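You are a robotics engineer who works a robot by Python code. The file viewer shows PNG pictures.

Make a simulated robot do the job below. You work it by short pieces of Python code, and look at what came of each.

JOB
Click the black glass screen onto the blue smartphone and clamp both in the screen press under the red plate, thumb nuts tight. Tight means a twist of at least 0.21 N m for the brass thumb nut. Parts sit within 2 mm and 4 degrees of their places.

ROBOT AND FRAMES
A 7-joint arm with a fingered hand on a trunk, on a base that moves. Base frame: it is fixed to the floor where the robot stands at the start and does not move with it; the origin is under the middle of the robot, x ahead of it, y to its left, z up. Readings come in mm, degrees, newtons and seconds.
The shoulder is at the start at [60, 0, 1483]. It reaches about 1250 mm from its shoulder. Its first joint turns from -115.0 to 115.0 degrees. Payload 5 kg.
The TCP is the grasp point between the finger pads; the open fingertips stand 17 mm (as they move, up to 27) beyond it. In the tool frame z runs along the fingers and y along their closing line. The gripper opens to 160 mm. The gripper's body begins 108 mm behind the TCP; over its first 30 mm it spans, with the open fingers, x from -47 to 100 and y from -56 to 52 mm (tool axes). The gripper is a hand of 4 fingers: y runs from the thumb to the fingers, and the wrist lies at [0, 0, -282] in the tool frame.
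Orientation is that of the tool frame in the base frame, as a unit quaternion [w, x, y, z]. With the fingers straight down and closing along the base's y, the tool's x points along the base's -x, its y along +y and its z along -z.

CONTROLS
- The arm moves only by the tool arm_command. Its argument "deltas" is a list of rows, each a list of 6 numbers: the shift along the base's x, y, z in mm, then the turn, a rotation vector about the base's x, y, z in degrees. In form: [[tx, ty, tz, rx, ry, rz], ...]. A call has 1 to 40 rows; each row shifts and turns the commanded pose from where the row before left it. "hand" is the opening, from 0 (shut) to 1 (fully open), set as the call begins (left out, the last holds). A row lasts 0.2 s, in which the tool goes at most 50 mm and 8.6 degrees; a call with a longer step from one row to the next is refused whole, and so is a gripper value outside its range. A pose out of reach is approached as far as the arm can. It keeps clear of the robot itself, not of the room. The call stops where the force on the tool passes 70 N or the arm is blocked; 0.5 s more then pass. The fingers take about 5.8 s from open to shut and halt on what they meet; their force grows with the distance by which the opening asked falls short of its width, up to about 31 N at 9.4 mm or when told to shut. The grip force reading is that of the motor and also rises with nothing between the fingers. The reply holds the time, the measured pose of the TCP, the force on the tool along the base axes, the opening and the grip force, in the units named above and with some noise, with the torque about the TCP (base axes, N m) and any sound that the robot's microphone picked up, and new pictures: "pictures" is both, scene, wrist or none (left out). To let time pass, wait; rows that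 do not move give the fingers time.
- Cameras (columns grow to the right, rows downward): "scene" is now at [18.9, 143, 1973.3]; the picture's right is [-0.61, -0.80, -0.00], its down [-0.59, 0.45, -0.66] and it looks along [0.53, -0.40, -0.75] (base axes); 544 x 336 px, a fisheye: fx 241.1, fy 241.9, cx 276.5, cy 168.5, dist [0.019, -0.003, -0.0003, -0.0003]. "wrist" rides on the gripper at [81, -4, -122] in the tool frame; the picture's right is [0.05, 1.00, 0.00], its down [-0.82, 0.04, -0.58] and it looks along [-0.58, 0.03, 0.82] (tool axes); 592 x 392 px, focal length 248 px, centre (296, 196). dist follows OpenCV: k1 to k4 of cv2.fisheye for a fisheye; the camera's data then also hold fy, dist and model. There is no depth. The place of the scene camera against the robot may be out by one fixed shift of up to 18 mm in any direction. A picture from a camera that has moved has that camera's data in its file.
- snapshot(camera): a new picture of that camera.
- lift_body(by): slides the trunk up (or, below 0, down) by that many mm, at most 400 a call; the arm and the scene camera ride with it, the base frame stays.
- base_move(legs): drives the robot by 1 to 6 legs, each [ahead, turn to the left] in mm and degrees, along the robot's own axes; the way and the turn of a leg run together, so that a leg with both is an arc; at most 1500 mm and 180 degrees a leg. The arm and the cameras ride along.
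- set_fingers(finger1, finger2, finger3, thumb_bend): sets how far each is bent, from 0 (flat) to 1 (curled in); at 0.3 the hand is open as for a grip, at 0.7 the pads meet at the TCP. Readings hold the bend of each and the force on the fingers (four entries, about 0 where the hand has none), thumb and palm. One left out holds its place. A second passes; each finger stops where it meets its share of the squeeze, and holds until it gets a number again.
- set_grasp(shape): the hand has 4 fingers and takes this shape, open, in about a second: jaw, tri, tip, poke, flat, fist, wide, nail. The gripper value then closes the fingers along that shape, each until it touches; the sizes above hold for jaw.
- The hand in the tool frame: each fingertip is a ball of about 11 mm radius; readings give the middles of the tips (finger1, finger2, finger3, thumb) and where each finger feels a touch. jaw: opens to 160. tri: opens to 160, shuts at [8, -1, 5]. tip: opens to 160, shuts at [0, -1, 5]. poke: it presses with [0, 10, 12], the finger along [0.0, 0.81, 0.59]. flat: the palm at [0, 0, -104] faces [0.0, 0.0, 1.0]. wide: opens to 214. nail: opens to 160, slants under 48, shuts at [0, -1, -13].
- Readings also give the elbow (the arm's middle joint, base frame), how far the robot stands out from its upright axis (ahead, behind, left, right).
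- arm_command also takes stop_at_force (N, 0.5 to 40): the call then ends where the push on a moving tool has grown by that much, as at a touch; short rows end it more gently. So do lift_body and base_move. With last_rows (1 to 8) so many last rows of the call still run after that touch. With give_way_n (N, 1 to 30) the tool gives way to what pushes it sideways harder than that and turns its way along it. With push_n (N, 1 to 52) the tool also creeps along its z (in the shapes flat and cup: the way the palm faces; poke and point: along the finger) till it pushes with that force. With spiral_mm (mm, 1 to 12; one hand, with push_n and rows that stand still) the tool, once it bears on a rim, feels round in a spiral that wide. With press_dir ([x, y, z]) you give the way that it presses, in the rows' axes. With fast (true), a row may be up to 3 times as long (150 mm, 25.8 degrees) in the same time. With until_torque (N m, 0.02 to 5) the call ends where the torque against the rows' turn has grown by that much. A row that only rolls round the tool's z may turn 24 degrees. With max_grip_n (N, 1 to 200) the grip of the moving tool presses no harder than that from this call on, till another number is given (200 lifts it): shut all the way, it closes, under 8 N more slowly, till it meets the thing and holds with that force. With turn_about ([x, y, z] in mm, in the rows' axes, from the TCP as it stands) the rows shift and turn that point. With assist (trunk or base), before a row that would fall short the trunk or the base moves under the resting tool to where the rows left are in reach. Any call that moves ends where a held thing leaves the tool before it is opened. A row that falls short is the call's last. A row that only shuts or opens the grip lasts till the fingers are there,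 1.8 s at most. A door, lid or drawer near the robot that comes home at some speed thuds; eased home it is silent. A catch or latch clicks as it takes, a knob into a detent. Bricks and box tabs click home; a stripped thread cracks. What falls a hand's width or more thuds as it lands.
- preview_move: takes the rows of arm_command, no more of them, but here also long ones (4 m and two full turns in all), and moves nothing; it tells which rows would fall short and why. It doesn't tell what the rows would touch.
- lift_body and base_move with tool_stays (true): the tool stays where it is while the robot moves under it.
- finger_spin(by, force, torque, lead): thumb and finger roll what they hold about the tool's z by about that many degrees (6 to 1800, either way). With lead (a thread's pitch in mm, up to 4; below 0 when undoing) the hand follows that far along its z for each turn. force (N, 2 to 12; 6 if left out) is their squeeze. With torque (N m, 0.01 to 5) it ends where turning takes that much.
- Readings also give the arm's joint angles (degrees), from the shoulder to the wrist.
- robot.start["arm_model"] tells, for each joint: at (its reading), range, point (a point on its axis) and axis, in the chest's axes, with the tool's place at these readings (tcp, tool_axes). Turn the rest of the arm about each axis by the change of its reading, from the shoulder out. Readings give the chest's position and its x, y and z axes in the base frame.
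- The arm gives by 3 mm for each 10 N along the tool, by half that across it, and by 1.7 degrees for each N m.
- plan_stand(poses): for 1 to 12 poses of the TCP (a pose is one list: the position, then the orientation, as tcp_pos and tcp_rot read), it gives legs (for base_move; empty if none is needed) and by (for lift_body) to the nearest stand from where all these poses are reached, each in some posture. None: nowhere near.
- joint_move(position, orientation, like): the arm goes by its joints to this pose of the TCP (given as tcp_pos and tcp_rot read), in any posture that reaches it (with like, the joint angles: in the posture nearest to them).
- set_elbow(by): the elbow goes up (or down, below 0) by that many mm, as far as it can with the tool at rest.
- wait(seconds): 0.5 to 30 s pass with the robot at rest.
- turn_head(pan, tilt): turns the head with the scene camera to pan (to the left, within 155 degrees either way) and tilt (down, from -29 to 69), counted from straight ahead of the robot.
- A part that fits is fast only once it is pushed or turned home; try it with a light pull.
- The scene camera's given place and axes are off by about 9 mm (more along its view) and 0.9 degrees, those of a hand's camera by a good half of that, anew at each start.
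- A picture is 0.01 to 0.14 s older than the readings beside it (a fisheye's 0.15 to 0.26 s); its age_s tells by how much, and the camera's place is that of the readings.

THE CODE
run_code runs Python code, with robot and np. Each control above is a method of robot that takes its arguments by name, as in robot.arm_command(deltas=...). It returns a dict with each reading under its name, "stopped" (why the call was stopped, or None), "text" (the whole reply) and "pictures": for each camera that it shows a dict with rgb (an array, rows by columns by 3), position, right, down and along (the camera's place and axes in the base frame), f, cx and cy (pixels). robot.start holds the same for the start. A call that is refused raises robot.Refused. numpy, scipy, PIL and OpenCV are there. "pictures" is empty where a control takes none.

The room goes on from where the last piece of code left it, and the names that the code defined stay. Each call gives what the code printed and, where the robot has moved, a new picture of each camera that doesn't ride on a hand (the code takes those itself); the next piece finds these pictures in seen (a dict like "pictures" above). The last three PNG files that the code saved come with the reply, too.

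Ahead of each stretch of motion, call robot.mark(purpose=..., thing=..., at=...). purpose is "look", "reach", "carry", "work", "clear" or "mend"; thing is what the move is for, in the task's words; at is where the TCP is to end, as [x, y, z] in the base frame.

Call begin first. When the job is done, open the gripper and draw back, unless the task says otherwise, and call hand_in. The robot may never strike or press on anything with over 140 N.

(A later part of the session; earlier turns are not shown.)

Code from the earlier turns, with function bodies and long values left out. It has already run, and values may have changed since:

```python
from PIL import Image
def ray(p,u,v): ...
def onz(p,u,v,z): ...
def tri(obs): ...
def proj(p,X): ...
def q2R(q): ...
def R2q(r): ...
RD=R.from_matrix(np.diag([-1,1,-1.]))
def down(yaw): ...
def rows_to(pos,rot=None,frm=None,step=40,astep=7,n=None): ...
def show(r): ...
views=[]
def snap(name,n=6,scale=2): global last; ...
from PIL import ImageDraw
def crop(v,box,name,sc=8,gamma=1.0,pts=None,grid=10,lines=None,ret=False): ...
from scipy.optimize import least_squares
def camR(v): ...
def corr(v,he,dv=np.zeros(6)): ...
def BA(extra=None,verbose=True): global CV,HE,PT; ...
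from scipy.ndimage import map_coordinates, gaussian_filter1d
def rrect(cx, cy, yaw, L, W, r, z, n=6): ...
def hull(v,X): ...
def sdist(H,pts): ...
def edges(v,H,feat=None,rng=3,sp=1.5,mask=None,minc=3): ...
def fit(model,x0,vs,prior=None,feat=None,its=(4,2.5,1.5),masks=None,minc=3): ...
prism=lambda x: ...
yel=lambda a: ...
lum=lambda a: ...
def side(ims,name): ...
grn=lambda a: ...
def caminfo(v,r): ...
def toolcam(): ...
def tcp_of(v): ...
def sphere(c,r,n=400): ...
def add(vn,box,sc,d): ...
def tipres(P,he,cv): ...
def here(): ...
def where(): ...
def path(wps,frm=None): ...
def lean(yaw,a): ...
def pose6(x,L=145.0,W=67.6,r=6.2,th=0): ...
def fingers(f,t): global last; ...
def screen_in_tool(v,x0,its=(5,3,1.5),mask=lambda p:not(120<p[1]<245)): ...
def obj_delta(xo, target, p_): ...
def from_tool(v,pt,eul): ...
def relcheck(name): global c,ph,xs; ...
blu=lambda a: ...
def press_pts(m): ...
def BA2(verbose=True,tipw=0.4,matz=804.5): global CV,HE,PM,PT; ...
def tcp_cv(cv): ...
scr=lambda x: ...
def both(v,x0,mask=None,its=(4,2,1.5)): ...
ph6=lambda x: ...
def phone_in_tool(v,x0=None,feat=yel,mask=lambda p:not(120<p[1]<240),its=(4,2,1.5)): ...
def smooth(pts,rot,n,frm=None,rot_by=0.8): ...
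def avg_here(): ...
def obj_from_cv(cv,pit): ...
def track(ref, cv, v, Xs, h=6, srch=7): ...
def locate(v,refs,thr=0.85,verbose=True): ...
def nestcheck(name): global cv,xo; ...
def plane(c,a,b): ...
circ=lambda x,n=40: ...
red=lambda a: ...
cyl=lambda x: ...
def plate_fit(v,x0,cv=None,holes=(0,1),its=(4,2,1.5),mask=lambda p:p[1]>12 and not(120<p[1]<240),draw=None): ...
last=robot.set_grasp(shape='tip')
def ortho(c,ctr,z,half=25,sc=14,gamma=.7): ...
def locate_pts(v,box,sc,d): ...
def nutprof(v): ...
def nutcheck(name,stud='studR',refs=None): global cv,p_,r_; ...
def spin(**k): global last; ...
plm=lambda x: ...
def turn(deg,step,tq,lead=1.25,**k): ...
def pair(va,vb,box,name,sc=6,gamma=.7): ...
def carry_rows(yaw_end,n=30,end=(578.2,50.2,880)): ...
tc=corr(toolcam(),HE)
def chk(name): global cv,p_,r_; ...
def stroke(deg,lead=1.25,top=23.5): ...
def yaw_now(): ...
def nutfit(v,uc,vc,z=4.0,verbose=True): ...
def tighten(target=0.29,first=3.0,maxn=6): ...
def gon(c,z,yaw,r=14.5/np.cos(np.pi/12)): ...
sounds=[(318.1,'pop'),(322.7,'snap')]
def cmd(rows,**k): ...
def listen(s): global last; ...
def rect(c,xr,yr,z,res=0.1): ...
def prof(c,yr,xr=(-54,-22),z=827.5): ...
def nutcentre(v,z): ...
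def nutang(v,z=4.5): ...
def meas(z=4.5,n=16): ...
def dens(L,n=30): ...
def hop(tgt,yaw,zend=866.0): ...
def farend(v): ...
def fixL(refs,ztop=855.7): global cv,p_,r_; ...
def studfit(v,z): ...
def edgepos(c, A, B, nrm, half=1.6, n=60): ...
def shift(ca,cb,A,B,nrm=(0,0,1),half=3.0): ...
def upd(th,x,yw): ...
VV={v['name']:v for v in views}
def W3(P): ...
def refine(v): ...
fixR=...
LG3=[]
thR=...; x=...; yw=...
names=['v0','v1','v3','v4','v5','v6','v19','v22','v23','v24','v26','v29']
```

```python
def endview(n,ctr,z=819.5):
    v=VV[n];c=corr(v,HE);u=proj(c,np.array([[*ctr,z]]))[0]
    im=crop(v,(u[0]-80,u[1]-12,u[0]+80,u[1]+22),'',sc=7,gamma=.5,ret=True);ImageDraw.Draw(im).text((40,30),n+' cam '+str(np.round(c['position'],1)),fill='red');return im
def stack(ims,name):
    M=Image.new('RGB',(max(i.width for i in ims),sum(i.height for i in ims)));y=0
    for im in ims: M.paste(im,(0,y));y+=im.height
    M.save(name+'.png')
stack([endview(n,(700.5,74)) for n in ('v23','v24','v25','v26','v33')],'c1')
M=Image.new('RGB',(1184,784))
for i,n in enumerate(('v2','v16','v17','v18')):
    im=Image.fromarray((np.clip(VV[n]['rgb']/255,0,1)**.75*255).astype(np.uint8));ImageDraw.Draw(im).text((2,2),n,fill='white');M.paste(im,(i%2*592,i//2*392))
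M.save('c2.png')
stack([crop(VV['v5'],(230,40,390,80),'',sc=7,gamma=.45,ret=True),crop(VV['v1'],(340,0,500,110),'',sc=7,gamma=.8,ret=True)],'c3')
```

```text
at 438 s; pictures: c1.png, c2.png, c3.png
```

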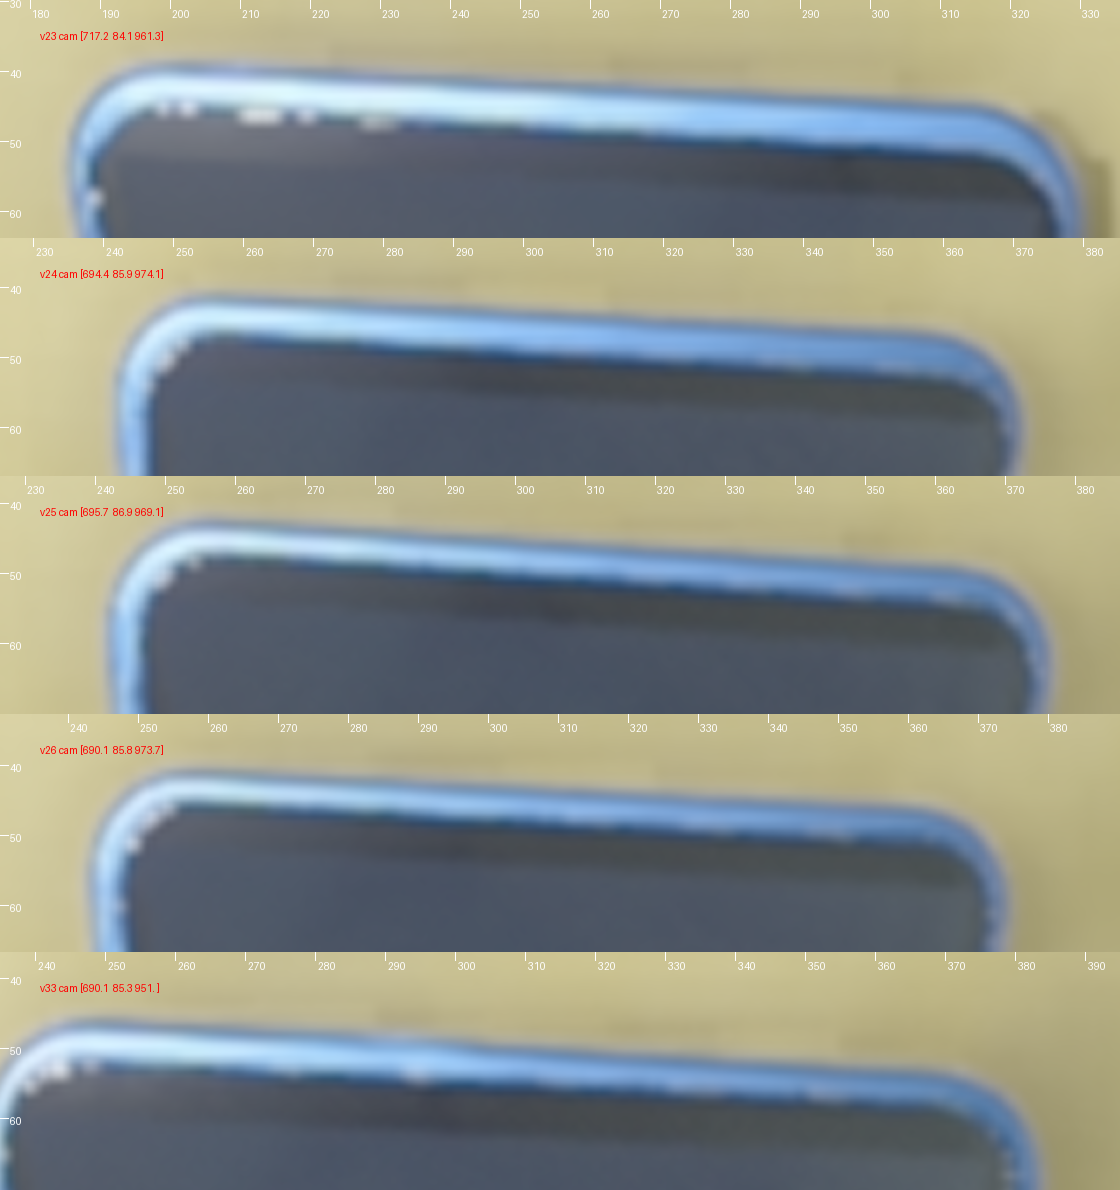

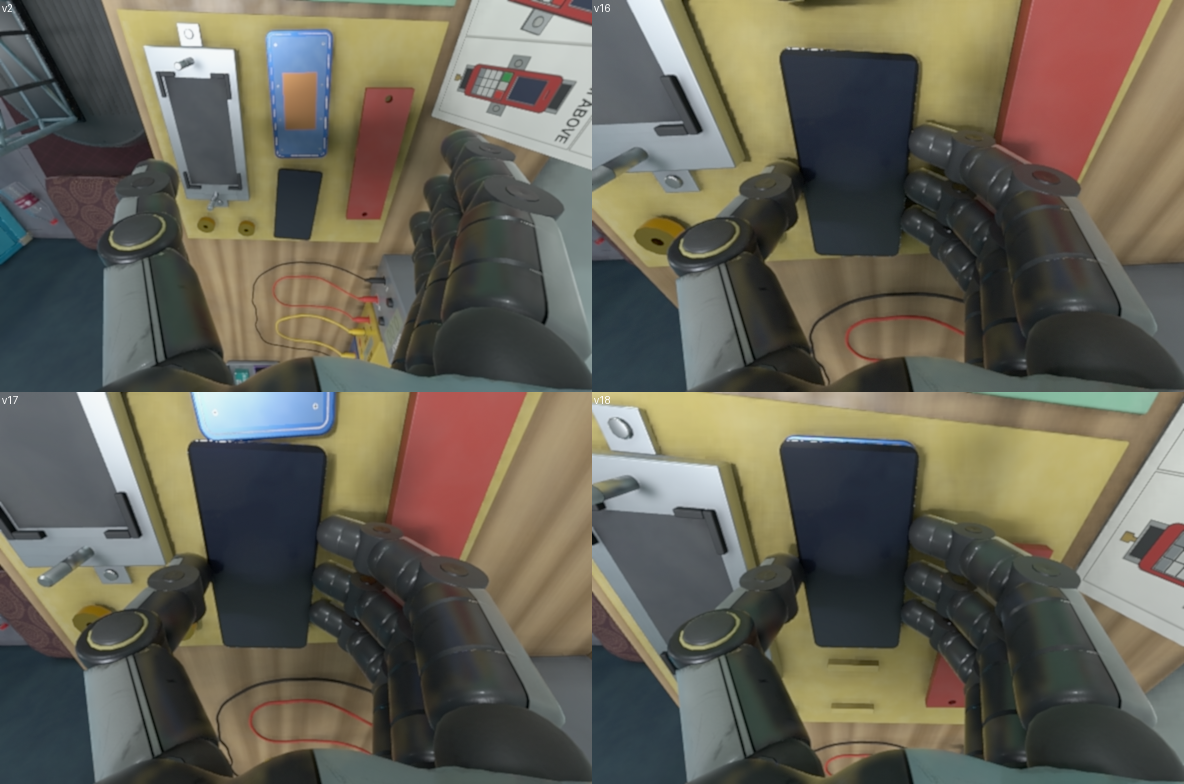

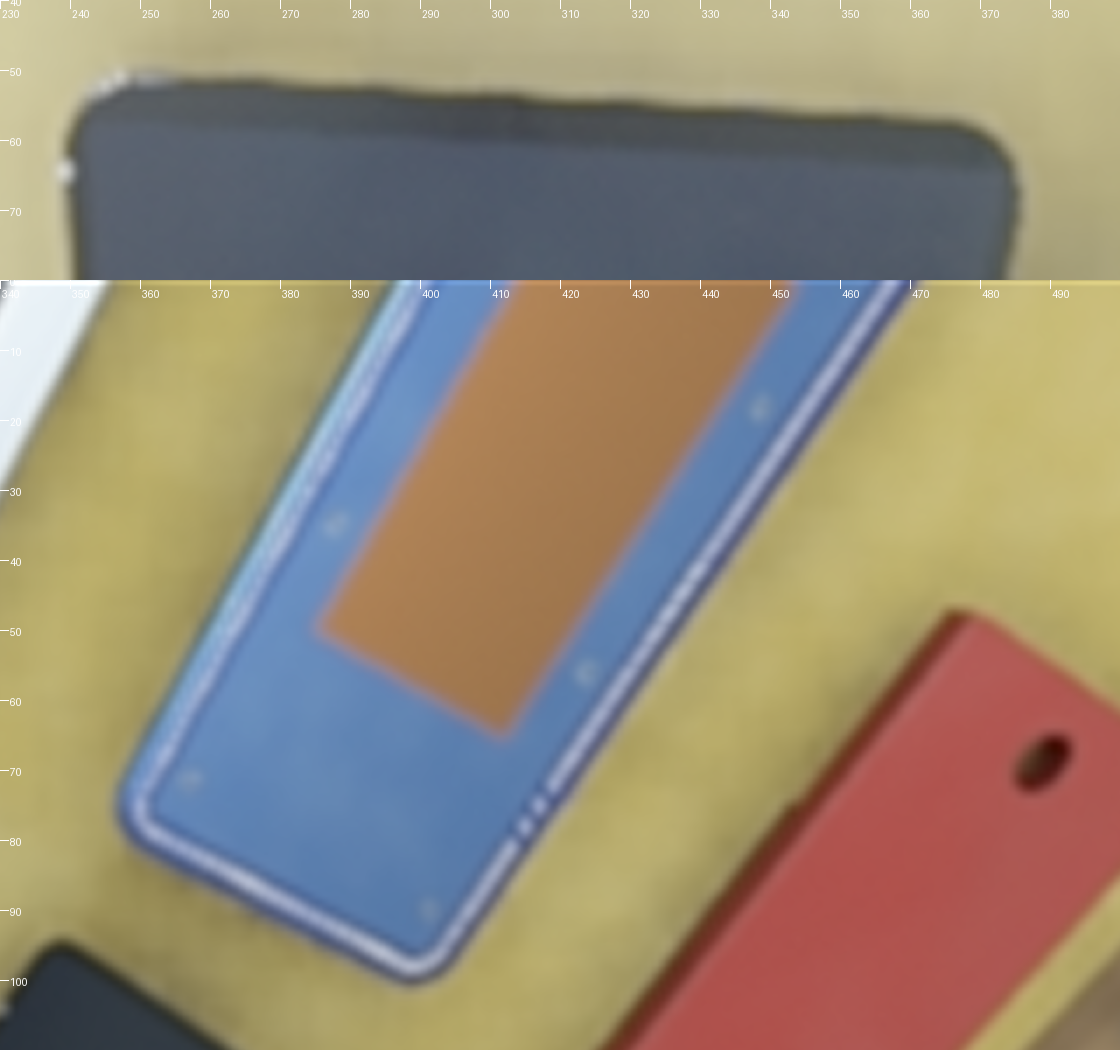

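```python
VV={v['name']:v for v in views}
def protr(v,z=4.0):
    x,y=nutcentre(v,z);uv=proj(tc,np.array([[x,y,z]]))[0];xx,yw=nutfit(v,uv[0],uv[1],z,verbose=False)
    rr=np.arange(1.5,5.5,0.03);P=[]
    for t in np.radians(np.arange(100,261,5)):
        q=proj(tc,np.c_[xx[0]-0.5+rr*np.cos(t),xx[1]+rr*np.sin(t),np.full(len(rr),z)])
        b=map_coordinates(v['rgb'][...,2],[q[:,1],q[:,0]],order=3)
        hi=b[:12].mean();lo=b[-12:].mean();i=np.argmax(b<(hi+lo)/2);P.append([-0.5+rr[i]*np.cos(t),rr[i]*np.sin(t)])
    P=np.array(P);s=least_squares(lambda c:np.linalg.norm(P-c[:2],axis=1)-c[2],[-.5,0,3.1]);r0=s.x[2]
    s=least_squares(lambda c:np.linalg.norm(P-c,axis=1)-3.15,[-.5,0])
    return -s.x[0]/0.64,r0,yw,(yw-xx[2])%30
Lv={'V71':568,'V72':566,'V73':168,'V74':155,'V76':151,'V77':131,'V78':33,'V79':32,'V80':16,'V81':15.5,'V82':12.5,'m356.7':13,'m357.6':13,'m358.4':13,'m364.5':13,'m365.2':13,'m367.3':13,'m368.7':30,'m369.3':37,'m369.9':43,'m370.5':50,'m373.0':199,'m400.6':201,'m403.2':46,'m405.1':45,'m406.8':45,'m407.5':45,'m409.2':45,'m410.5':44,'m411.7':43,'m412.9':40,'m414.1':36,'m416.0':48,'m417.2':57,'m418.4':66,'m419.6':76,'m420.8':55,'m422.0':38,'m422.9':28,'m423.7':19,'m424.3':16,'m424.9':16}
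Rv={'v54':88,'v55':-1,'v56':-35,'v57':-95,'V60':89.5,'V85':90,'V86':86,'V87':20,'V88':20,'V89':20,'V90':20,'V91':20,'m379.9':20,'m382.0':20,'m383.4':37,'m384.3':50,'m385.0':60,'m385.7':69,'m386.5':56,'m392.1':56,'m393.1':75,'m396.2':74,'m432.0':72,'m433.0':60,'m433.9':47,'m435.0':36,'m436.0':27,'m436.7':20,'m437.3':18,'m437.9':14}
RES={}
for nm,D in (('L',Lv),('R',Rv)):
    RES[nm]=[]
    for n,th_ in D.items():
        h,r0,yw,m=protr(VV[n]);RES[nm].append((th_,h,yw))
        print(nm,n,'theta',th_,'yaw %.0f h %.2f r %.2f  h at theta 0: %.2f'%(yw,h,r0,h+th_*1.25/360))
```

```text
L V71 theta 568 yaw 30 h -0.72 r 3.03  h at theta 0: 1.25
L V72 theta 566 yaw -180 h -0.73 r 3.13  h at theta 0: 1.23
L V73 theta 168 yaw 140 h 1.03 r 2.99  h at theta 0: 1.61
L V74 theta 155 yaw 124 h 0.99 r 3.29  h at theta 0: 1.53
L V76 theta 151 yaw 122 h 0.97 r 3.05  h at theta 0: 1.49
L V77 theta 131 yaw 100 h 1.13 r 3.08  h at theta 0: 1.59
L V78 theta 33 yaw 1 h 0.89 r 3.13  h at theta 0: 1.01
L V79 theta 32 yaw 3 h 1.03 r 3.16  h at theta 0: 1.14
L V80 theta 16 yaw -22 h 0.87 r 3.15  h at theta 0: 0.93
L V81 theta 15.5 yaw -26 h 0.71 r 3.06  h at theta 0: 0.76
L V82 theta 12.5 yaw -29 h 1.17 r 3.13  h at theta 0: 1.22
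L m356.7 theta 13 yaw -47 h 1.05 r 3.08  h at theta 0: 1.09
L m357.6 theta 13 yaw -44 h 0.94 r 3.16  h at theta 0: 0.99
L m358.4 theta 13 yaw -41 h 1.05 r 2.98  h at theta 0: 1.10
L m364.5 theta 13 yaw -17 h 1.12 r 3.18  h at theta 0: 1.16
L m365.2 theta 13 yaw -17 h 1.03 r 3.02  h at theta 0: 1.07
L m367.3 theta 13 yaw -17 h 0.98 r 3.02  h at theta 0: 1.02
L m368.7 theta 30 yaw 2 h 1.21 r 3.14  h at theta 0: 1.31
L m369.3 theta 37 yaw 8 h 0.91 r 3.15  h at theta 0: 1.04
L m369.9 theta 43 yaw 14 h 1.04 r 3.15  h at theta 0: 1.19
L m370.5 theta 50 yaw 21 h 0.99 r 3.16  h at theta 0: 1.16
L m373.0 theta 199 yaw 168 h 0.54 r 3.21  h at theta 0: 1.23
L m400.6 theta 201 yaw 140 h 0.51 r 2.99  h at theta 0: 1.21
L m403.2 theta 46 yaw -24 h 0.69 r 2.97  h at theta 0: 0.85
L m405.1 theta 45 yaw -24 h 0.76 r 3.03  h at theta 0: 0.92
L m406.8 theta 45 yaw -14 h 0.86 r 3.01  h at theta 0: 1.01
L m407.5 theta 45 yaw -14 h 0.99 r 3.27  h at theta 0: 1.14
L m409.2 theta 45 yaw -14 h 0.92 r 3.05  h at theta 0: 1.07
L m410.5 theta 44 yaw -21 h 0.98 r 3.22  h at theta 0: 1.13
L m411.7 theta 43 yaw -26 h 0.96 r 3.20  h at theta 0: 1.11
L m412.9 theta 40 yaw -30 h 0.96 r 3.29  h at theta 0: 1.10
L m414.1 theta 36 yaw -34 h 0.92 r 3.28  h at theta 0: 1.04
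L m416.0 theta 48 yaw -18 h 0.88 r 3.42  h at theta 0: 1.04
L m417.2 theta 57 yaw -9 h 0.79 r 3.32  h at theta 0: 0.99
L m418.4 theta 66 yaw 0 h 0.81 r 3.29  h at theta 0: 1.04
L m419.6 theta 76 yaw 9 h 0.84 r 3.27  h at theta 0: 1.11
L m420.8 theta 55 yaw -14 h 0.83 r 3.32  h at theta 0: 1.02
L m422.0 theta 38 yaw -32 h 0.98 r 3.26  h at theta 0: 1.11
L m422.9 theta 28 yaw -44 h 0.97 r 3.22  h at theta 0: 1.07
L m423.7 theta 19 yaw -54 h 0.92 r 2.99  h at theta 0: 0.98
L m424.3 theta 16 yaw -57 h 0.82 r 3.07  h at theta 0: 0.88
L m424.9 theta 16 yaw -60 h 0.83 r 3.11  h at theta 0: 0.88
R v54 theta 88 yaw -171 h 1.19 r 3.13  h at theta 0: 1.49
R v55 theta -1 yaw 99 h 1.48 r 3.85  h at theta 0: 1.47
R v56 theta -35 yaw 63 h 1.39 r 3.25  h at theta 0: 1.26
R v57 theta -95 yaw 3 h 1.36 r 3.18  h at theta 0: 1.03
R V60 theta 89.5 yaw -170 h 1.02 r 3.08  h at theta 0: 1.33
R V85 theta 90 yaw 31 h 0.52 r 3.19  h at theta 0: 0.83
R V86 theta 86 yaw 31 h 0.54 r 3.12  h at theta 0: 0.83
R V87 theta 20 yaw -37 h 0.76 r 3.13  h at theta 0: 0.83
R V88 theta 20 yaw -42 h 0.93 r 3.17  h at theta 0: 1.00
R V89 theta 20 yaw -43 h 0.74 r 3.12  h at theta 0: 0.81
R V90 theta 20 yaw -43 h 1.02 r 3.30  h at theta 0: 1.09
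R V91 theta 20 yaw -43 h 0.87 r 3.06  h at theta 0: 0.94
R m379.9 theta 20 yaw 78 h 1.20 r 3.20  h at theta 0: 1.27
R m382.0 theta 20 yaw 78 h 1.40 r 3.22  h at theta 0: 1.47
R m383.4 theta 37 yaw 98 h 1.12 r 3.19  h at theta 0: 1.25
R m384.3 theta 50 yaw 108 h 0.59 r 3.16  h at theta 0: 0.76
R m385.0 theta 60 yaw 118 h 0.63 r 3.15  h at theta 0: 0.84
R m385.7 theta 69 yaw 128 h 0.60 r 3.18  h at theta 0: 0.84
R m386.5 theta 56 yaw 114 h 0.60 r 3.04  h at theta 0: 0.79
R m392.1 theta 56 yaw 114 h 0.39 r 3.08  h at theta 0: 0.58
R m393.1 theta 75 yaw 132 h 0.94 r 3.16  h at theta 0: 1.20
R m396.2 theta 74 yaw 131 h 0.61 r 3.27  h at theta 0: 0.86
R m432.0 theta 72 yaw 14 h 0.62 r 3.21  h at theta 0: 0.87
R m433.0 theta 60 yaw -0 h 0.62 r 3.13  h at theta 0: 0.83
R m433.9 theta 47 yaw -14 h 0.82 r 3.28  h at theta 0: 0.98
R m435.0 theta 36 yaw -26 h 0.88 r 3.23  h at theta 0: 1.01
R m436.0 theta 27 yaw -35 h 0.95 r 3.21  h at theta 0: 1.04
R m436.7 theta 20 yaw -41 h 1.16 r 3.22  h at theta 0: 1.23
R m437.3 theta 18 yaw -44 h 1.18 r 3.22  h at theta 0: 1.24
R m437.9 theta 14 yaw -46 h 1.05 r 3.18  h at theta 0: 1.09
at 438 s; pictures: none, as the robot has not moved
```

```python
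import inspect
robot.mark(purpose="work",thing="right brass thumb nut",at=[565.4,-134.3,859.4])
r=cmd([[0,0,0,0,0,-1.0]]*5+[[0]*6]*3)
def rep(r):
    yw=(q2R(r['tcp_rot'])*RD.inv()).as_euler('xyz',degrees=True)[2]
    print('t',r['time'],'pos',r['tcp_pos'],'yaw %.1f'%yw,'F',r['ft_force'],'T',r['ft_torque'],'w',r['gripper_width'],'ff',r['finger forces'],'stop',r['stopped'],'heard',r.get('heard'))
rep(r);print(r['touch'])
x,yw=fixR(); print(x,yw,thR,upd(thR,x,yw))
```

```text
t 439.6 stop: None pos [565.4, -134.2, 859.4] eul [ -0.2    0.16 -50.67] F [-0.2, -0.3, -0.8] T [-0.02, -0.03, 0.27] w 26.4 gf 27.8 ff [0.0, 25.7, 0.0, 0.0, 27.2, 0.1]
   extra {'mean force': [-0.77, -0.52, -0.9], 'touch': [None, [-0.6, 14.0, 5.4], None, [2.8, -15.7, 4.9]], "joints allow a turn about the tool's z of": [340.0, -230.0]}
t 439.6 pos [565.4, -134.2, 859.4] yaw -50.7 F [-0.2, -0.3, -0.8] T [-0.02, -0.03, 0.27] w 26.4 ff [0.0, 25.7, 0.0, 0.0, 27.2, 0.1] stop None heard None
[None, [-0.6, 14.0, 5.4], None, [2.8, -15.7, 4.9]]
    [ 562.93 -133.91  859.44] stud in tool [-0.95  1.89  2.41]
   m439.6 -> hand -50.7  nut-in-tool -0.6  nut mod30 9.9  centre [-0.9  1. ]  Tz 0.27
[-0.85  1.04 -0.65 14.74 -0.08] -50.728210453993135 13.563398246599121 9.916997188695248
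at 440 s; pictures: scene, Vm.png
```

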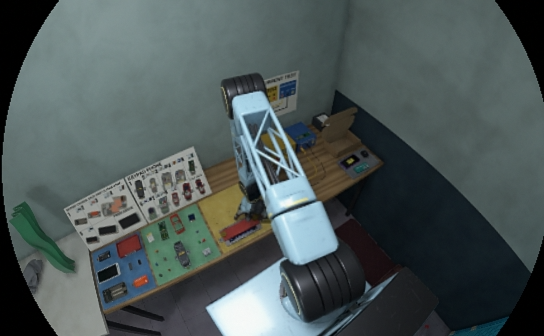

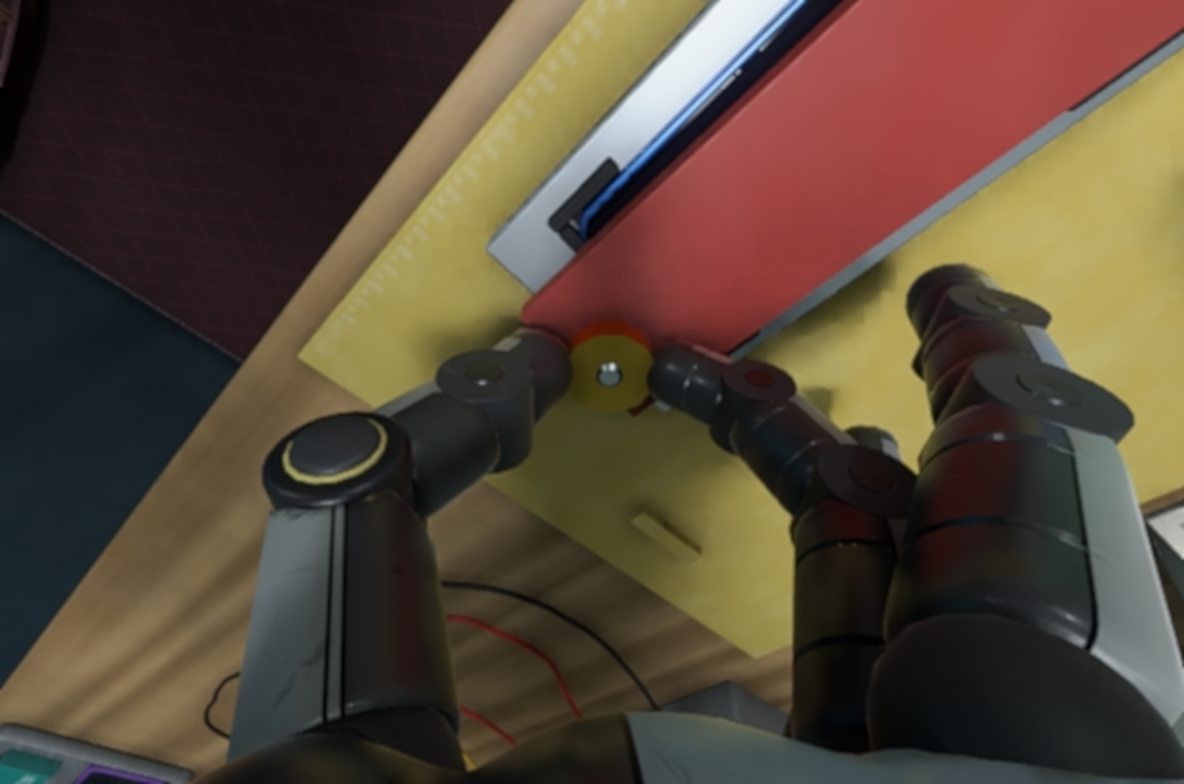

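```python
thR=upd(thR,x,yw)
robot.mark(purpose="work",thing="right brass thumb nut",at=[565.2,-133.6,859.8])
p1,r1=avg_here();print(p1)
r=cmd([[0,0,0,0,0,1.5],[0,0,0.7,0,0,0],[0,0,1.0,0,0,0],[0,0,0.8,0,0,0],[0]*6],hand=0.26)
print(r.get('heard'),r['gripper_width'])
```

```text
[ 564.65 -134.47  859.04]
t 441.8 stop: None pos [565.6, -134.1, 861.7] eul [ -0.1    0.21 -50.31] F [0.0, 0.8, 0.2] T [0.01, -0.02, 0.0] w 41.7 gf 0.1 ff [0.1, 0.1, 0.0, 0.0, 0.0, 0.0]
   extra {"joints allow a turn about the tool's z of": [330.0, -210.0]}
None 41.7
at 442 s; pictures: scene
```

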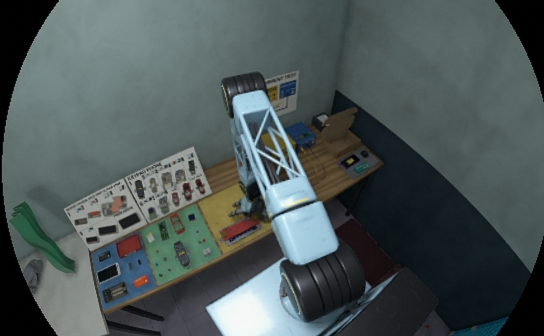

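```python
listen(1.5)
x,yw=fixR(); print(x,yw,upd(thR,x,yw))
print(sounds[-3:])
```

```text
t 443.3 None 41.7 [0.0, 0.1, 0.0, 0.0, 0.0, 0.0]
    [ 563.11 -134.86  861.82] stud in tool [-0.11  2.35  4.79]
   m443.3 -> hand -50.2  nut-in-tool -0.2  nut mod30 10.0  centre [0.3 1.5]  Tz 0.05
[ 0.32  1.45 -0.16 14.57  0.04] -50.182687431220515 9.972337166076947
[(424.3, 'snap'), (427.4, 'pop'), (432.0, 'snap')]
at 443 s; pictures: scene, Vm.png
```

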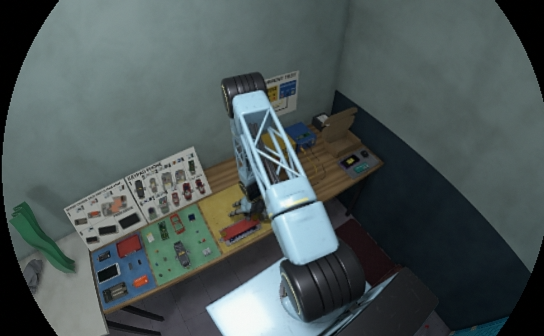

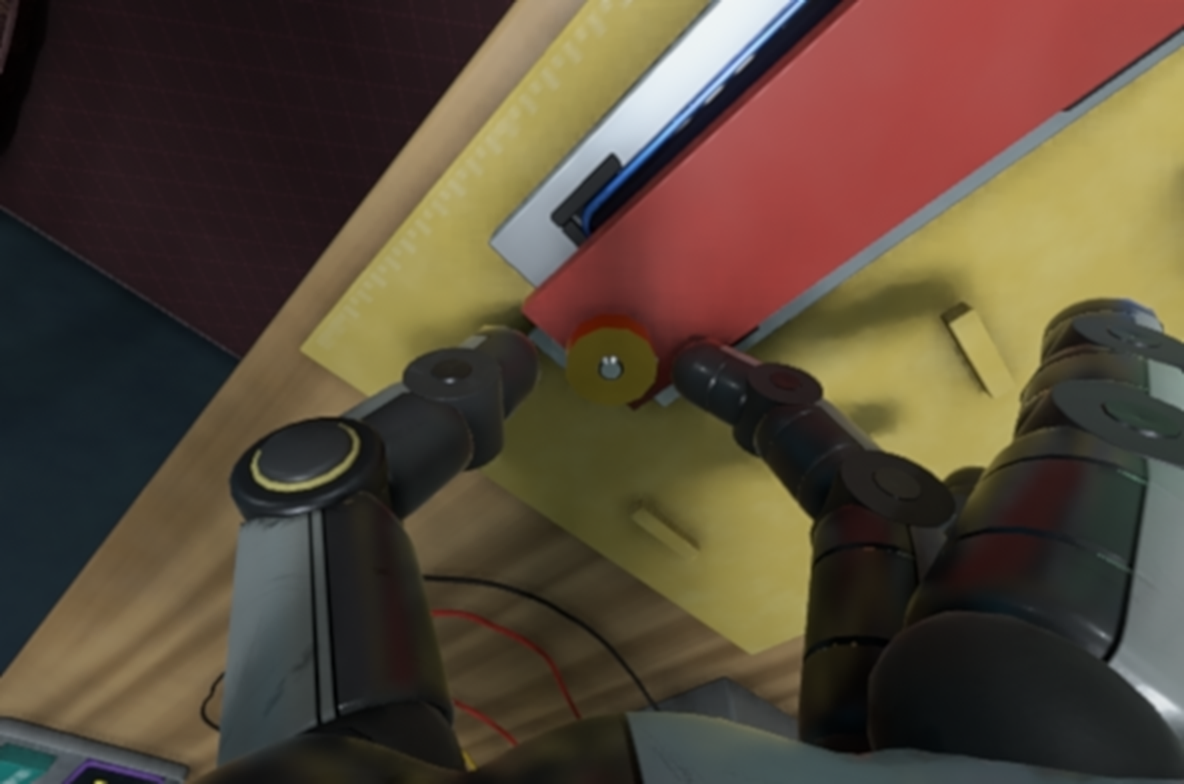

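```python
r=cmd([[0,0,0,0,0,10],[0,0,0,0,0,20],[0,0,0,0,0,20],[0,0.2,-0.6,0,0,7.2],[0,0.2,-0.6,0,0,3]])
print(r.get('heard'))
x,yw=fixR(); print(avg_here()[0])
```

```text
t 444.6 stop: None pos [563.0, -132.6, 860.1] eul [ 0.03  0.34 10.33] F [-0.8, -0.8, 0.2] T [0.0, -0.02, 0.01] w 41.7 gf 0.0 ff [0.0, 0.1, 0.0, 0.0, 0.0, 0.0]
   extra {"joints allow a turn about the tool's z of": [360.0, -170.0]}
None
    [ 562.41 -134.29  862.9 ] stud in tool [-2.72  0.34  5.86]
   m444.6 -> hand 10.3  nut-in-tool 0.5  nut mod30 9.8  centre [-3.8  0.7]  Tz 0.01
[ 563.21 -133.14  860.35]
at 445 s; pictures: scene, Vm.png
```

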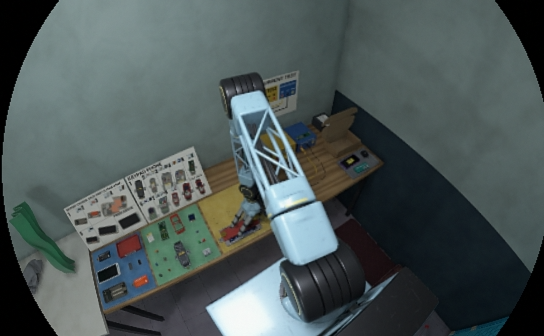

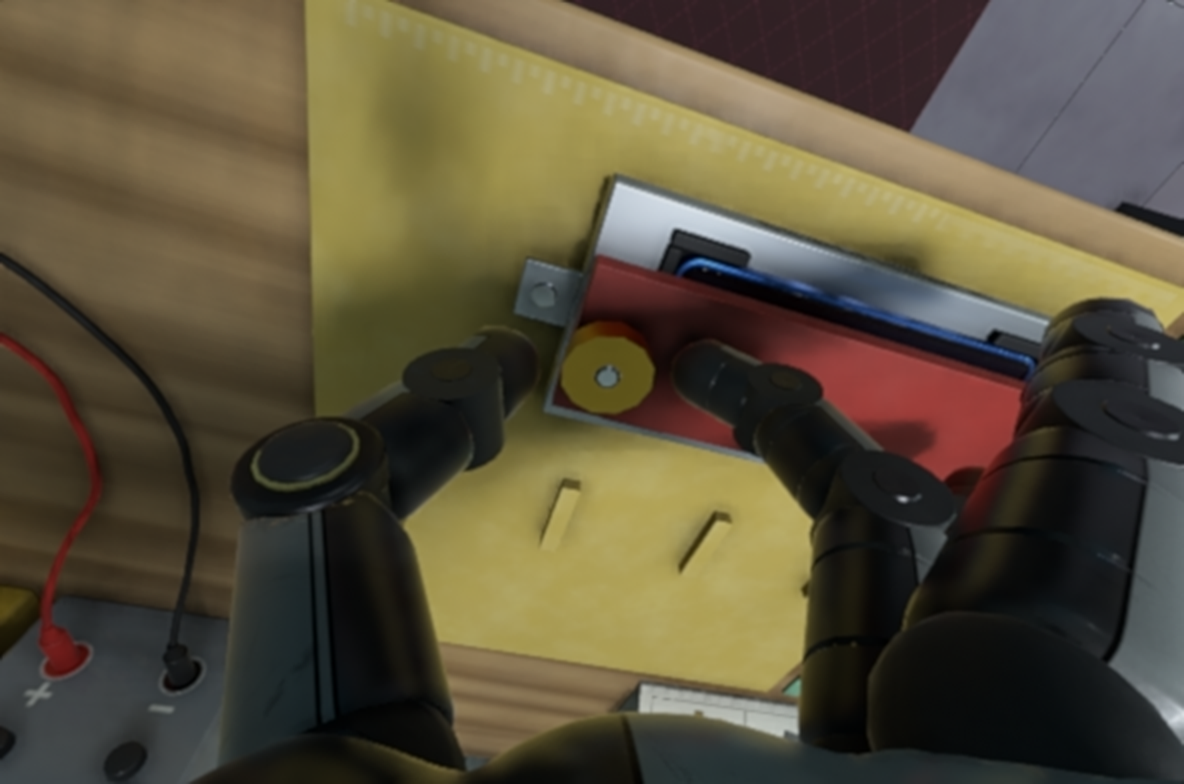

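```python
r=cmd([[0.9,-0.2,0,0,0,0],[0.7,-0.1,0,0,0,0]])
p1=avg_here()[0];print(p1,r.get('heard'))
if np.linalg.norm(np.array(r['tcp_pos'][:2])-[565.1,-133.4])<1.2:
    r=cmd([[0]*6]*3,hand=0,max_grip_n=28)
    listen(0.6)
    x,yw=fixR()
print(sounds[-2:])
```

```text
t 445.0 stop: None pos [566.6, -132.9, 860.3] eul [-0.1   0.12  9.98] F [0.3, -0.2, -0.6] T [-0.01, 0.01, 0.03] w 41.7 gf 0.1 ff [0.1, 0.1, 0.0, 0.0, 0.0, 0.0]
   extra {"joints allow a turn about the tool's z of": [360.0, -150.0]}
[ 565.55 -133.26  860.92] None
[(427.4, 'pop'), (432.0, 'snap')]
at 445 s; pictures: scene
```

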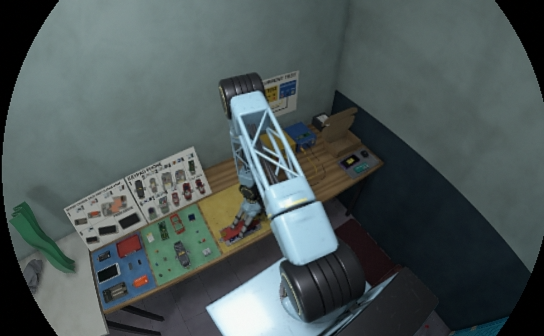

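```python
listen(0.5);print(last['tcp_pos'])
x,yw=fixR();print(avg_here()[0])
v=views[-1];print(nutang(v,last['tcp_pos'][2]-856.0))
```

```text
t 445.5 None 41.7 [0.0, 0.0, 0.0, 0.0, 0.0, 0.0]
[566.5, -133.0, 860.2]
    [ 563.94 -134.22  862.2 ] stud in tool [-1.18  0.58  5.17]
   m445.5 -> hand 9.9  nut-in-tool 0.4  nut mod30 9.6  centre [-2.   0.9]  Tz -0.02
[ 565.46 -133.4   860.87]
   m445.5 -> hand 9.9  nut-in-tool 0.3  nut mod30 9.6  centre [-0.7  0.8]  Tz -0.02
(array([-0.66,  0.77,  0.31, 14.73,  0.04]), np.float64(9.92334984441908))
at 446 s; pictures: scene, Vm.png
```

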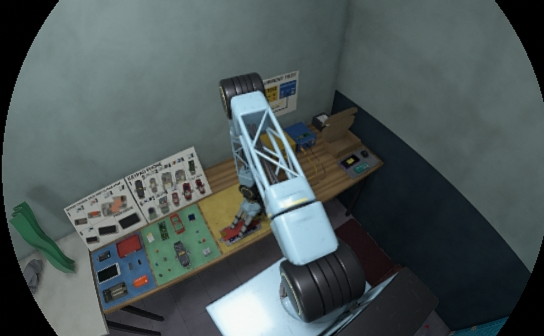

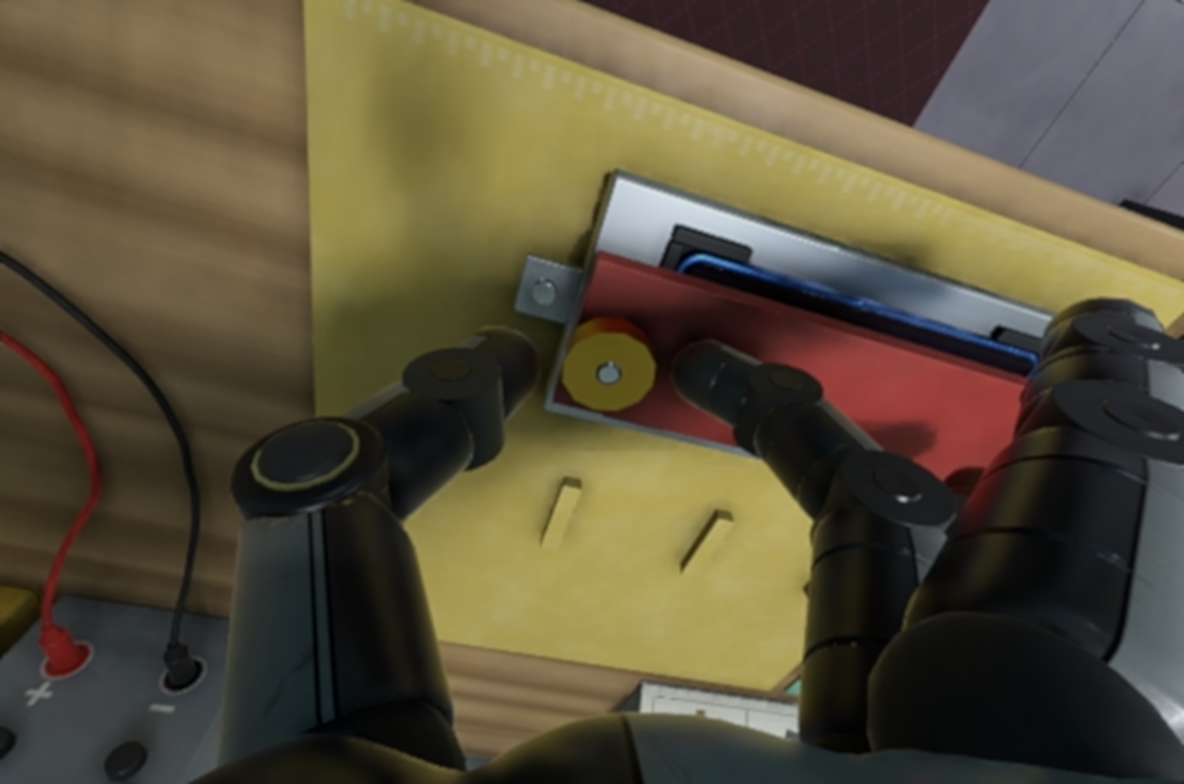

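```python
r=cmd([[0]*6]*3,hand=0,max_grip_n=28)
print(r.get('heard'),r['touch'])
r=cmd([[0,0,0,0,0,-1.0]]*6+[[0]*6]*2)
print(r.get('heard'),r['touch'])
x,yw=fixR();print(upd(thR,x,yw))
```

```text
t 448.1 stop: None pos [566.1, -133.9, 859.7] eul [0.14 0.33 9.87] F [-0.8, -0.8, -0.5] T [0.05, -0.01, -0.06] w 25.1 gf 28.6 ff [0.0, 25.2, 0.0, 0.1, 25.7, 0.0]
   extra {'mean force': [-0.04, -0.46, -0.02], 'touch': [None, [0.0, 16.1, 5.9], None, [-1.0, -14.1, 3.7]], "joints allow a turn about the tool's z of": [360.0, -150.0]}
None [None, [0.0, 16.1, 5.9], None, [-1.0, -14.1, 3.7]]
t 449.8 stop: None pos [565.8, -133.7, 859.3] eul [0.01 0.34 4.47] F [-0.4, -2.0, 0.0] T [0.07, 0.02, -0.04] w 25.0 gf 28.3 ff [0.0, 24.0, 0.1, 0.1, 25.3, 0.1]
   extra {'mean force': [-0.73, -1.3, -0.12], 'touch': [None, [1.5, 15.8, 5.9], None, [-1.8, -13.5, 4.0]], "joints allow a turn about the tool's z of": [360.0, -160.0]}
None [None, [1.5, 15.8, 5.9], None, [-1.8, -13.5, 4.0]]
    [ 565.03 -134.23  861.54] stud in tool [-0.05  0.79  4.51]
   m449.8 -> hand 4.4  nut-in-tool -6.0  nut mod30 10.4  centre [-0.9  1.1]  Tz -0.04
10.355115009145518
at 450 s; pictures: scene, Vm.png
```

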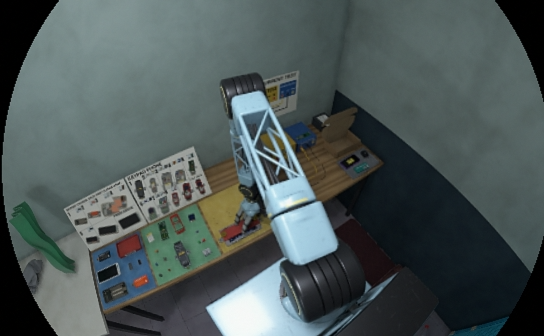

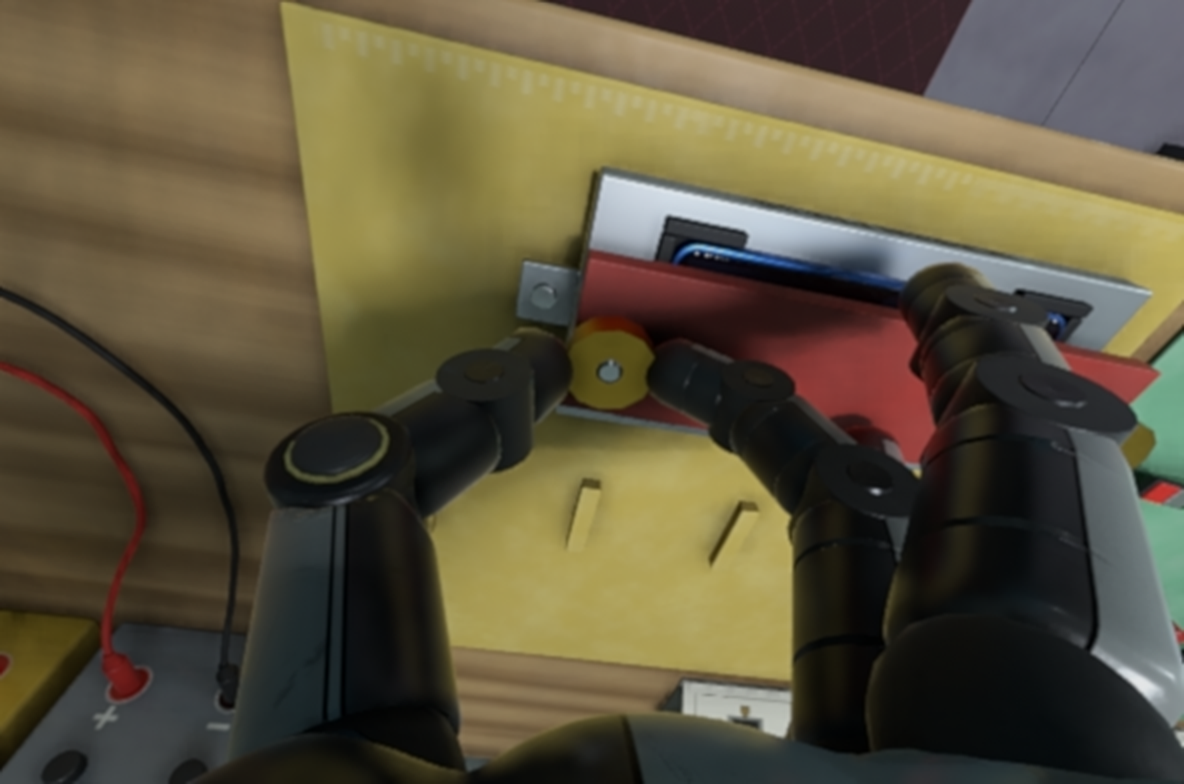

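```python
print(last['text'])
for i in range(3):
    listen(0.5);print(last['ft_torque'],last['ft_force'],last['fingertips'],last['touch'])
```

```text
time: 449.8
tcp_pos: [565.8, -133.7, 859.3]
tcp_rot: [-0.003, -0.039, 0.999, 0.0]
ft_force: [-0.4, -2.0, 0.0]
mean force: [-0.73, -1.3, -0.12]
ft_torque: [0.07, 0.02, -0.04]
gripper_width: 25.0
grip_force: 28.3
shape: tip
bend: [0.26, 0.64, 0.27, 0.64]
finger forces: [0.0, 24.0, 0.1, 0.1, 25.3, 0.1]
fingertips: [[29.7, 93.9, 4.3], [-0.6, 22.0, 5.8], [-29.7, 95.1, 4.1], [0.2, -22.7, 4.7]]
touch: [-, [1.5, 15.8, 5.9], -, [-1.8, -13.5, 4.0]]
joint angles: [14.4, 71.6, -0.4, 109.1, -43.8, -0.5, -65.1]
elbow: [530.9, -122.3, 1601.5]
joints allow a turn about the tool's z of: [360.0, -160.0]
trunk travel left (down, up): [-838.0, 152.0]
robot x, y, heading: [0.5, 0.3, -0.1]
stands out: [641.0, 310.0, 350.0, 350.0]
chest position: [-0.3, -1.0, 1485.7]
chest axes: [[1.0, 0.0001, -0.0002], [-0.0001, 1.0, 0.0001], [0.0002, -0.0001, 1.0]]
head pan, tilt: [-37.2, 48.4]
t 450.3 None 25.0 [0.0, 24.0, 0.0, 0.0, 25.0, 0.1]
[0.09, 0.02, -0.03] [-0.4, -1.8, 0.2] [[29.7, 93.9, 4.3], [-0.6, 22.0, 5.8], [-29.7, 95.1, 4.1], [0.2, -22.7, 4.7]] [None, [0.7, 15.1, 6.2], None, [-1.7, -13.9, 3.8]]
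t 450.8 None 25.0 [0.0, 24.1, 0.1, 0.1, 25.1, 0.0]
[0.08, -0.01, -0.02] [-1.2, -0.6, -0.6] [[29.7, 93.9, 4.3], [-0.6, 22.0, 5.8], [-29.7, 95.1, 4.1], [0.2, -22.7, 4.7]] [None, [1.2, 15.3, 4.9], None, [-1.6, -14.0, 4.9]]
t 451.3 None 25.0 [0.0, 24.1, 0.0, 0.0, 25.0, 0.1]
[0.1, 0.0, 0.0] [-0.9, -0.6, -0.5] [[29.7, 93.9, 4.3], [-0.6, 22.0, 5.8], [-29.7, 95.1, 4.1], [0.2, -22.7, 4.7]] [None, [0.1, 15.1, 6.1], None, [-2.4, -14.3, 3.9]]
at 451 s; pictures: scene
```

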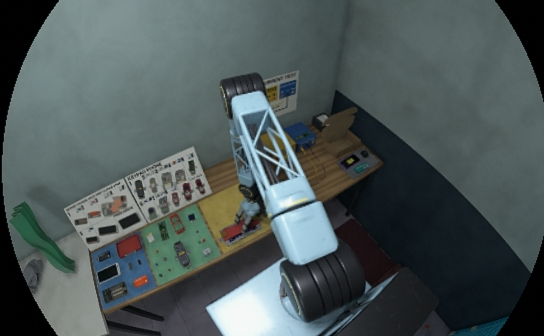

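```python
x,yw=fixR()
ims=[]
for v in views[-6:]:
    a=v['rgb'][150:220,265:345]
    ims.append(np.array(Image.fromarray((a*1.6).clip(0,255).astype(np.uint8)).resize((560,490),Image.BICUBIC)))
    print(v['name'])
Image.fromarray(np.vstack([np.hstack(ims[:3]),np.hstack(ims[3:])])).save('z.png')
```

```text
    [ 564.99 -134.21  861.61] stud in tool [-0.08  0.76  4.59]
   m451.3 -> hand 4.4  nut-in-tool -6.7  nut mod30 11.1  centre [-1.   1.1]  Tz 0.00
m439.6
m443.3
m444.6
m445.5
m449.8
m451.3
at 451 s; pictures: Vm.png, z.png
```

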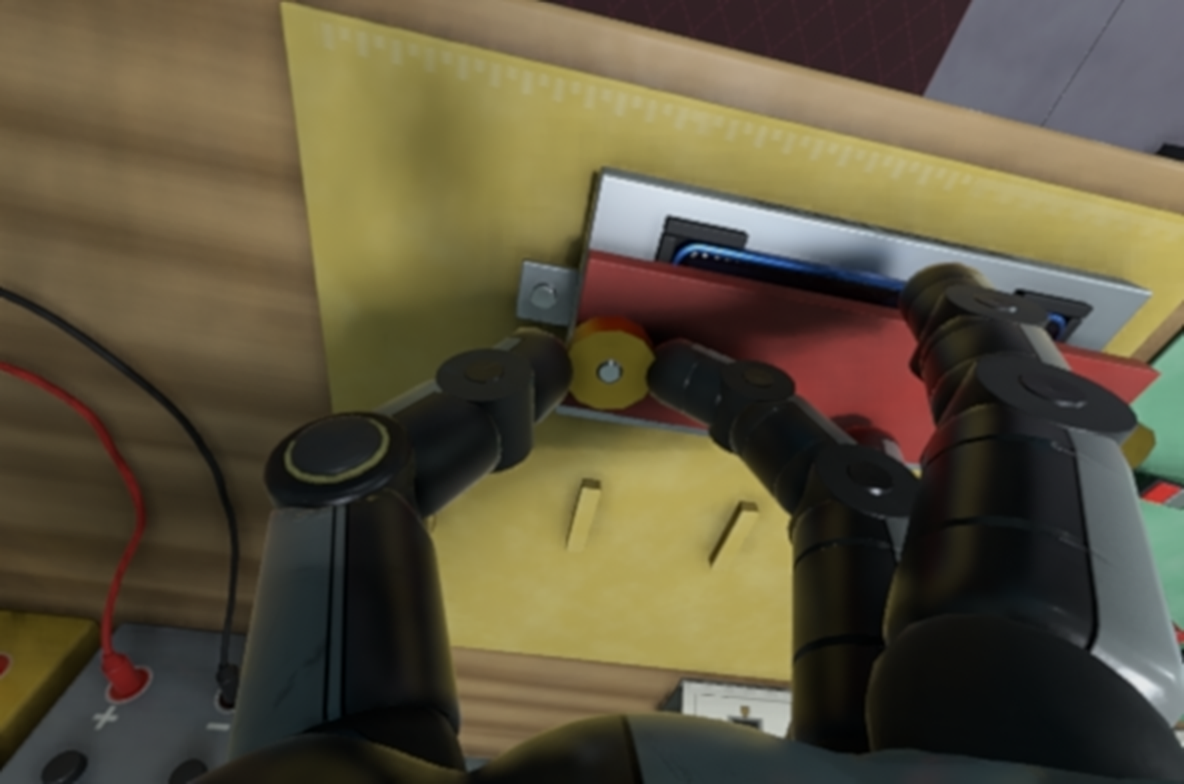

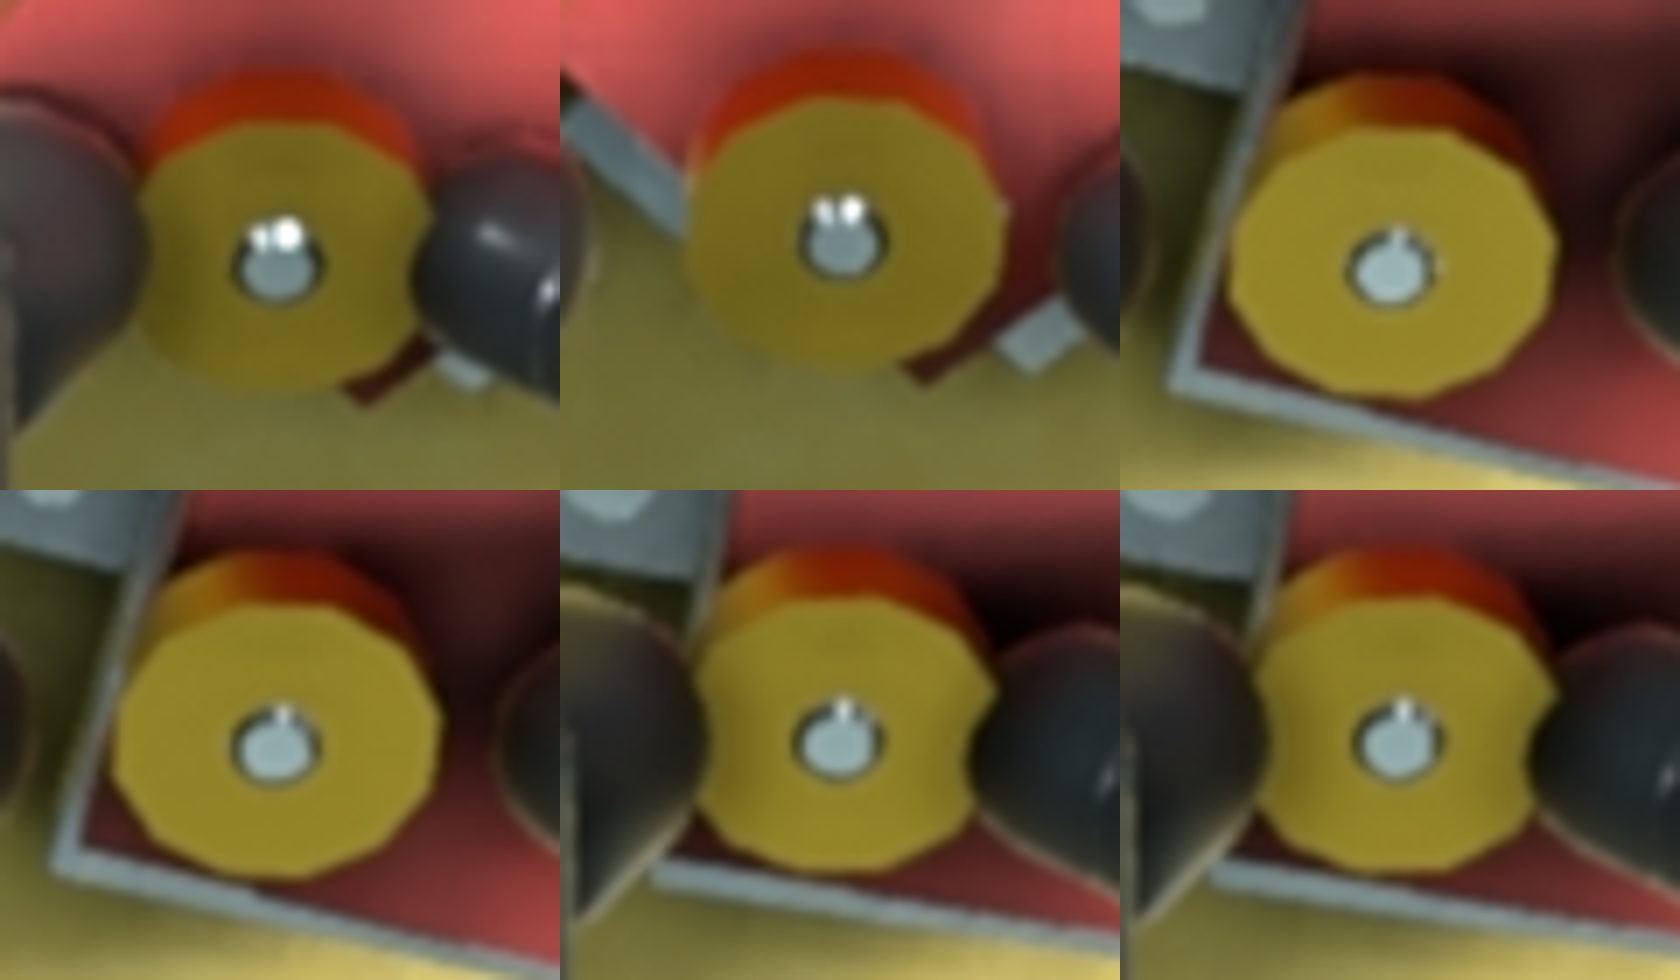

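```python
r=cmd([[0,0,0,0,0,-1.2]]*20,until_torque=0.27)
print(r.get('heard'),r['touch'],r['fingertips'])
x,yw=fixR();print(upd(thR,x,yw))
```

```text
t 456.6 stop: stopped in row 13: the torque grew by the amount asked; the commanded pose is now the measured one pos [566.6, -134.4, 861.4] eul [-0.59  0.18 -9.64] F [-1.2, 0.6, 0.0] T [-0.04, 0.0, 0.21] w 25.1 gf 28.3 ff [0.0, 27.2, 0.1, 0.0, 27.0, 0.0]
   extra {'touch': [None, [-0.8, 15.1, 5.1], None, [0.5, -14.1, 5.1]], "joints allow a turn about the tool's z of": [360.0, -170.0], 'stopped in row 13': 'the torque grew by the amount asked; the commanded pose is now the measured one'}
None [None, [-0.8, 15.1, 5.1], None, [0.5, -14.1, 5.1]] [[29.7, 93.9, 4.3], [-0.3, 22.1, 5.3], [-29.7, 95.1, 4.1], [0.2, -22.2, 3.0]]
    [ 564.91 -133.95  862.89] stud in tool [-0.02  0.59  5.85]
   m456.6 -> hand -9.7  nut-in-tool 10.7  nut mod30 9.6  centre [-0.4  0.9]  Tz 0.21
9.60649812905816
at 457 s; pictures: scene, Vm.png
```

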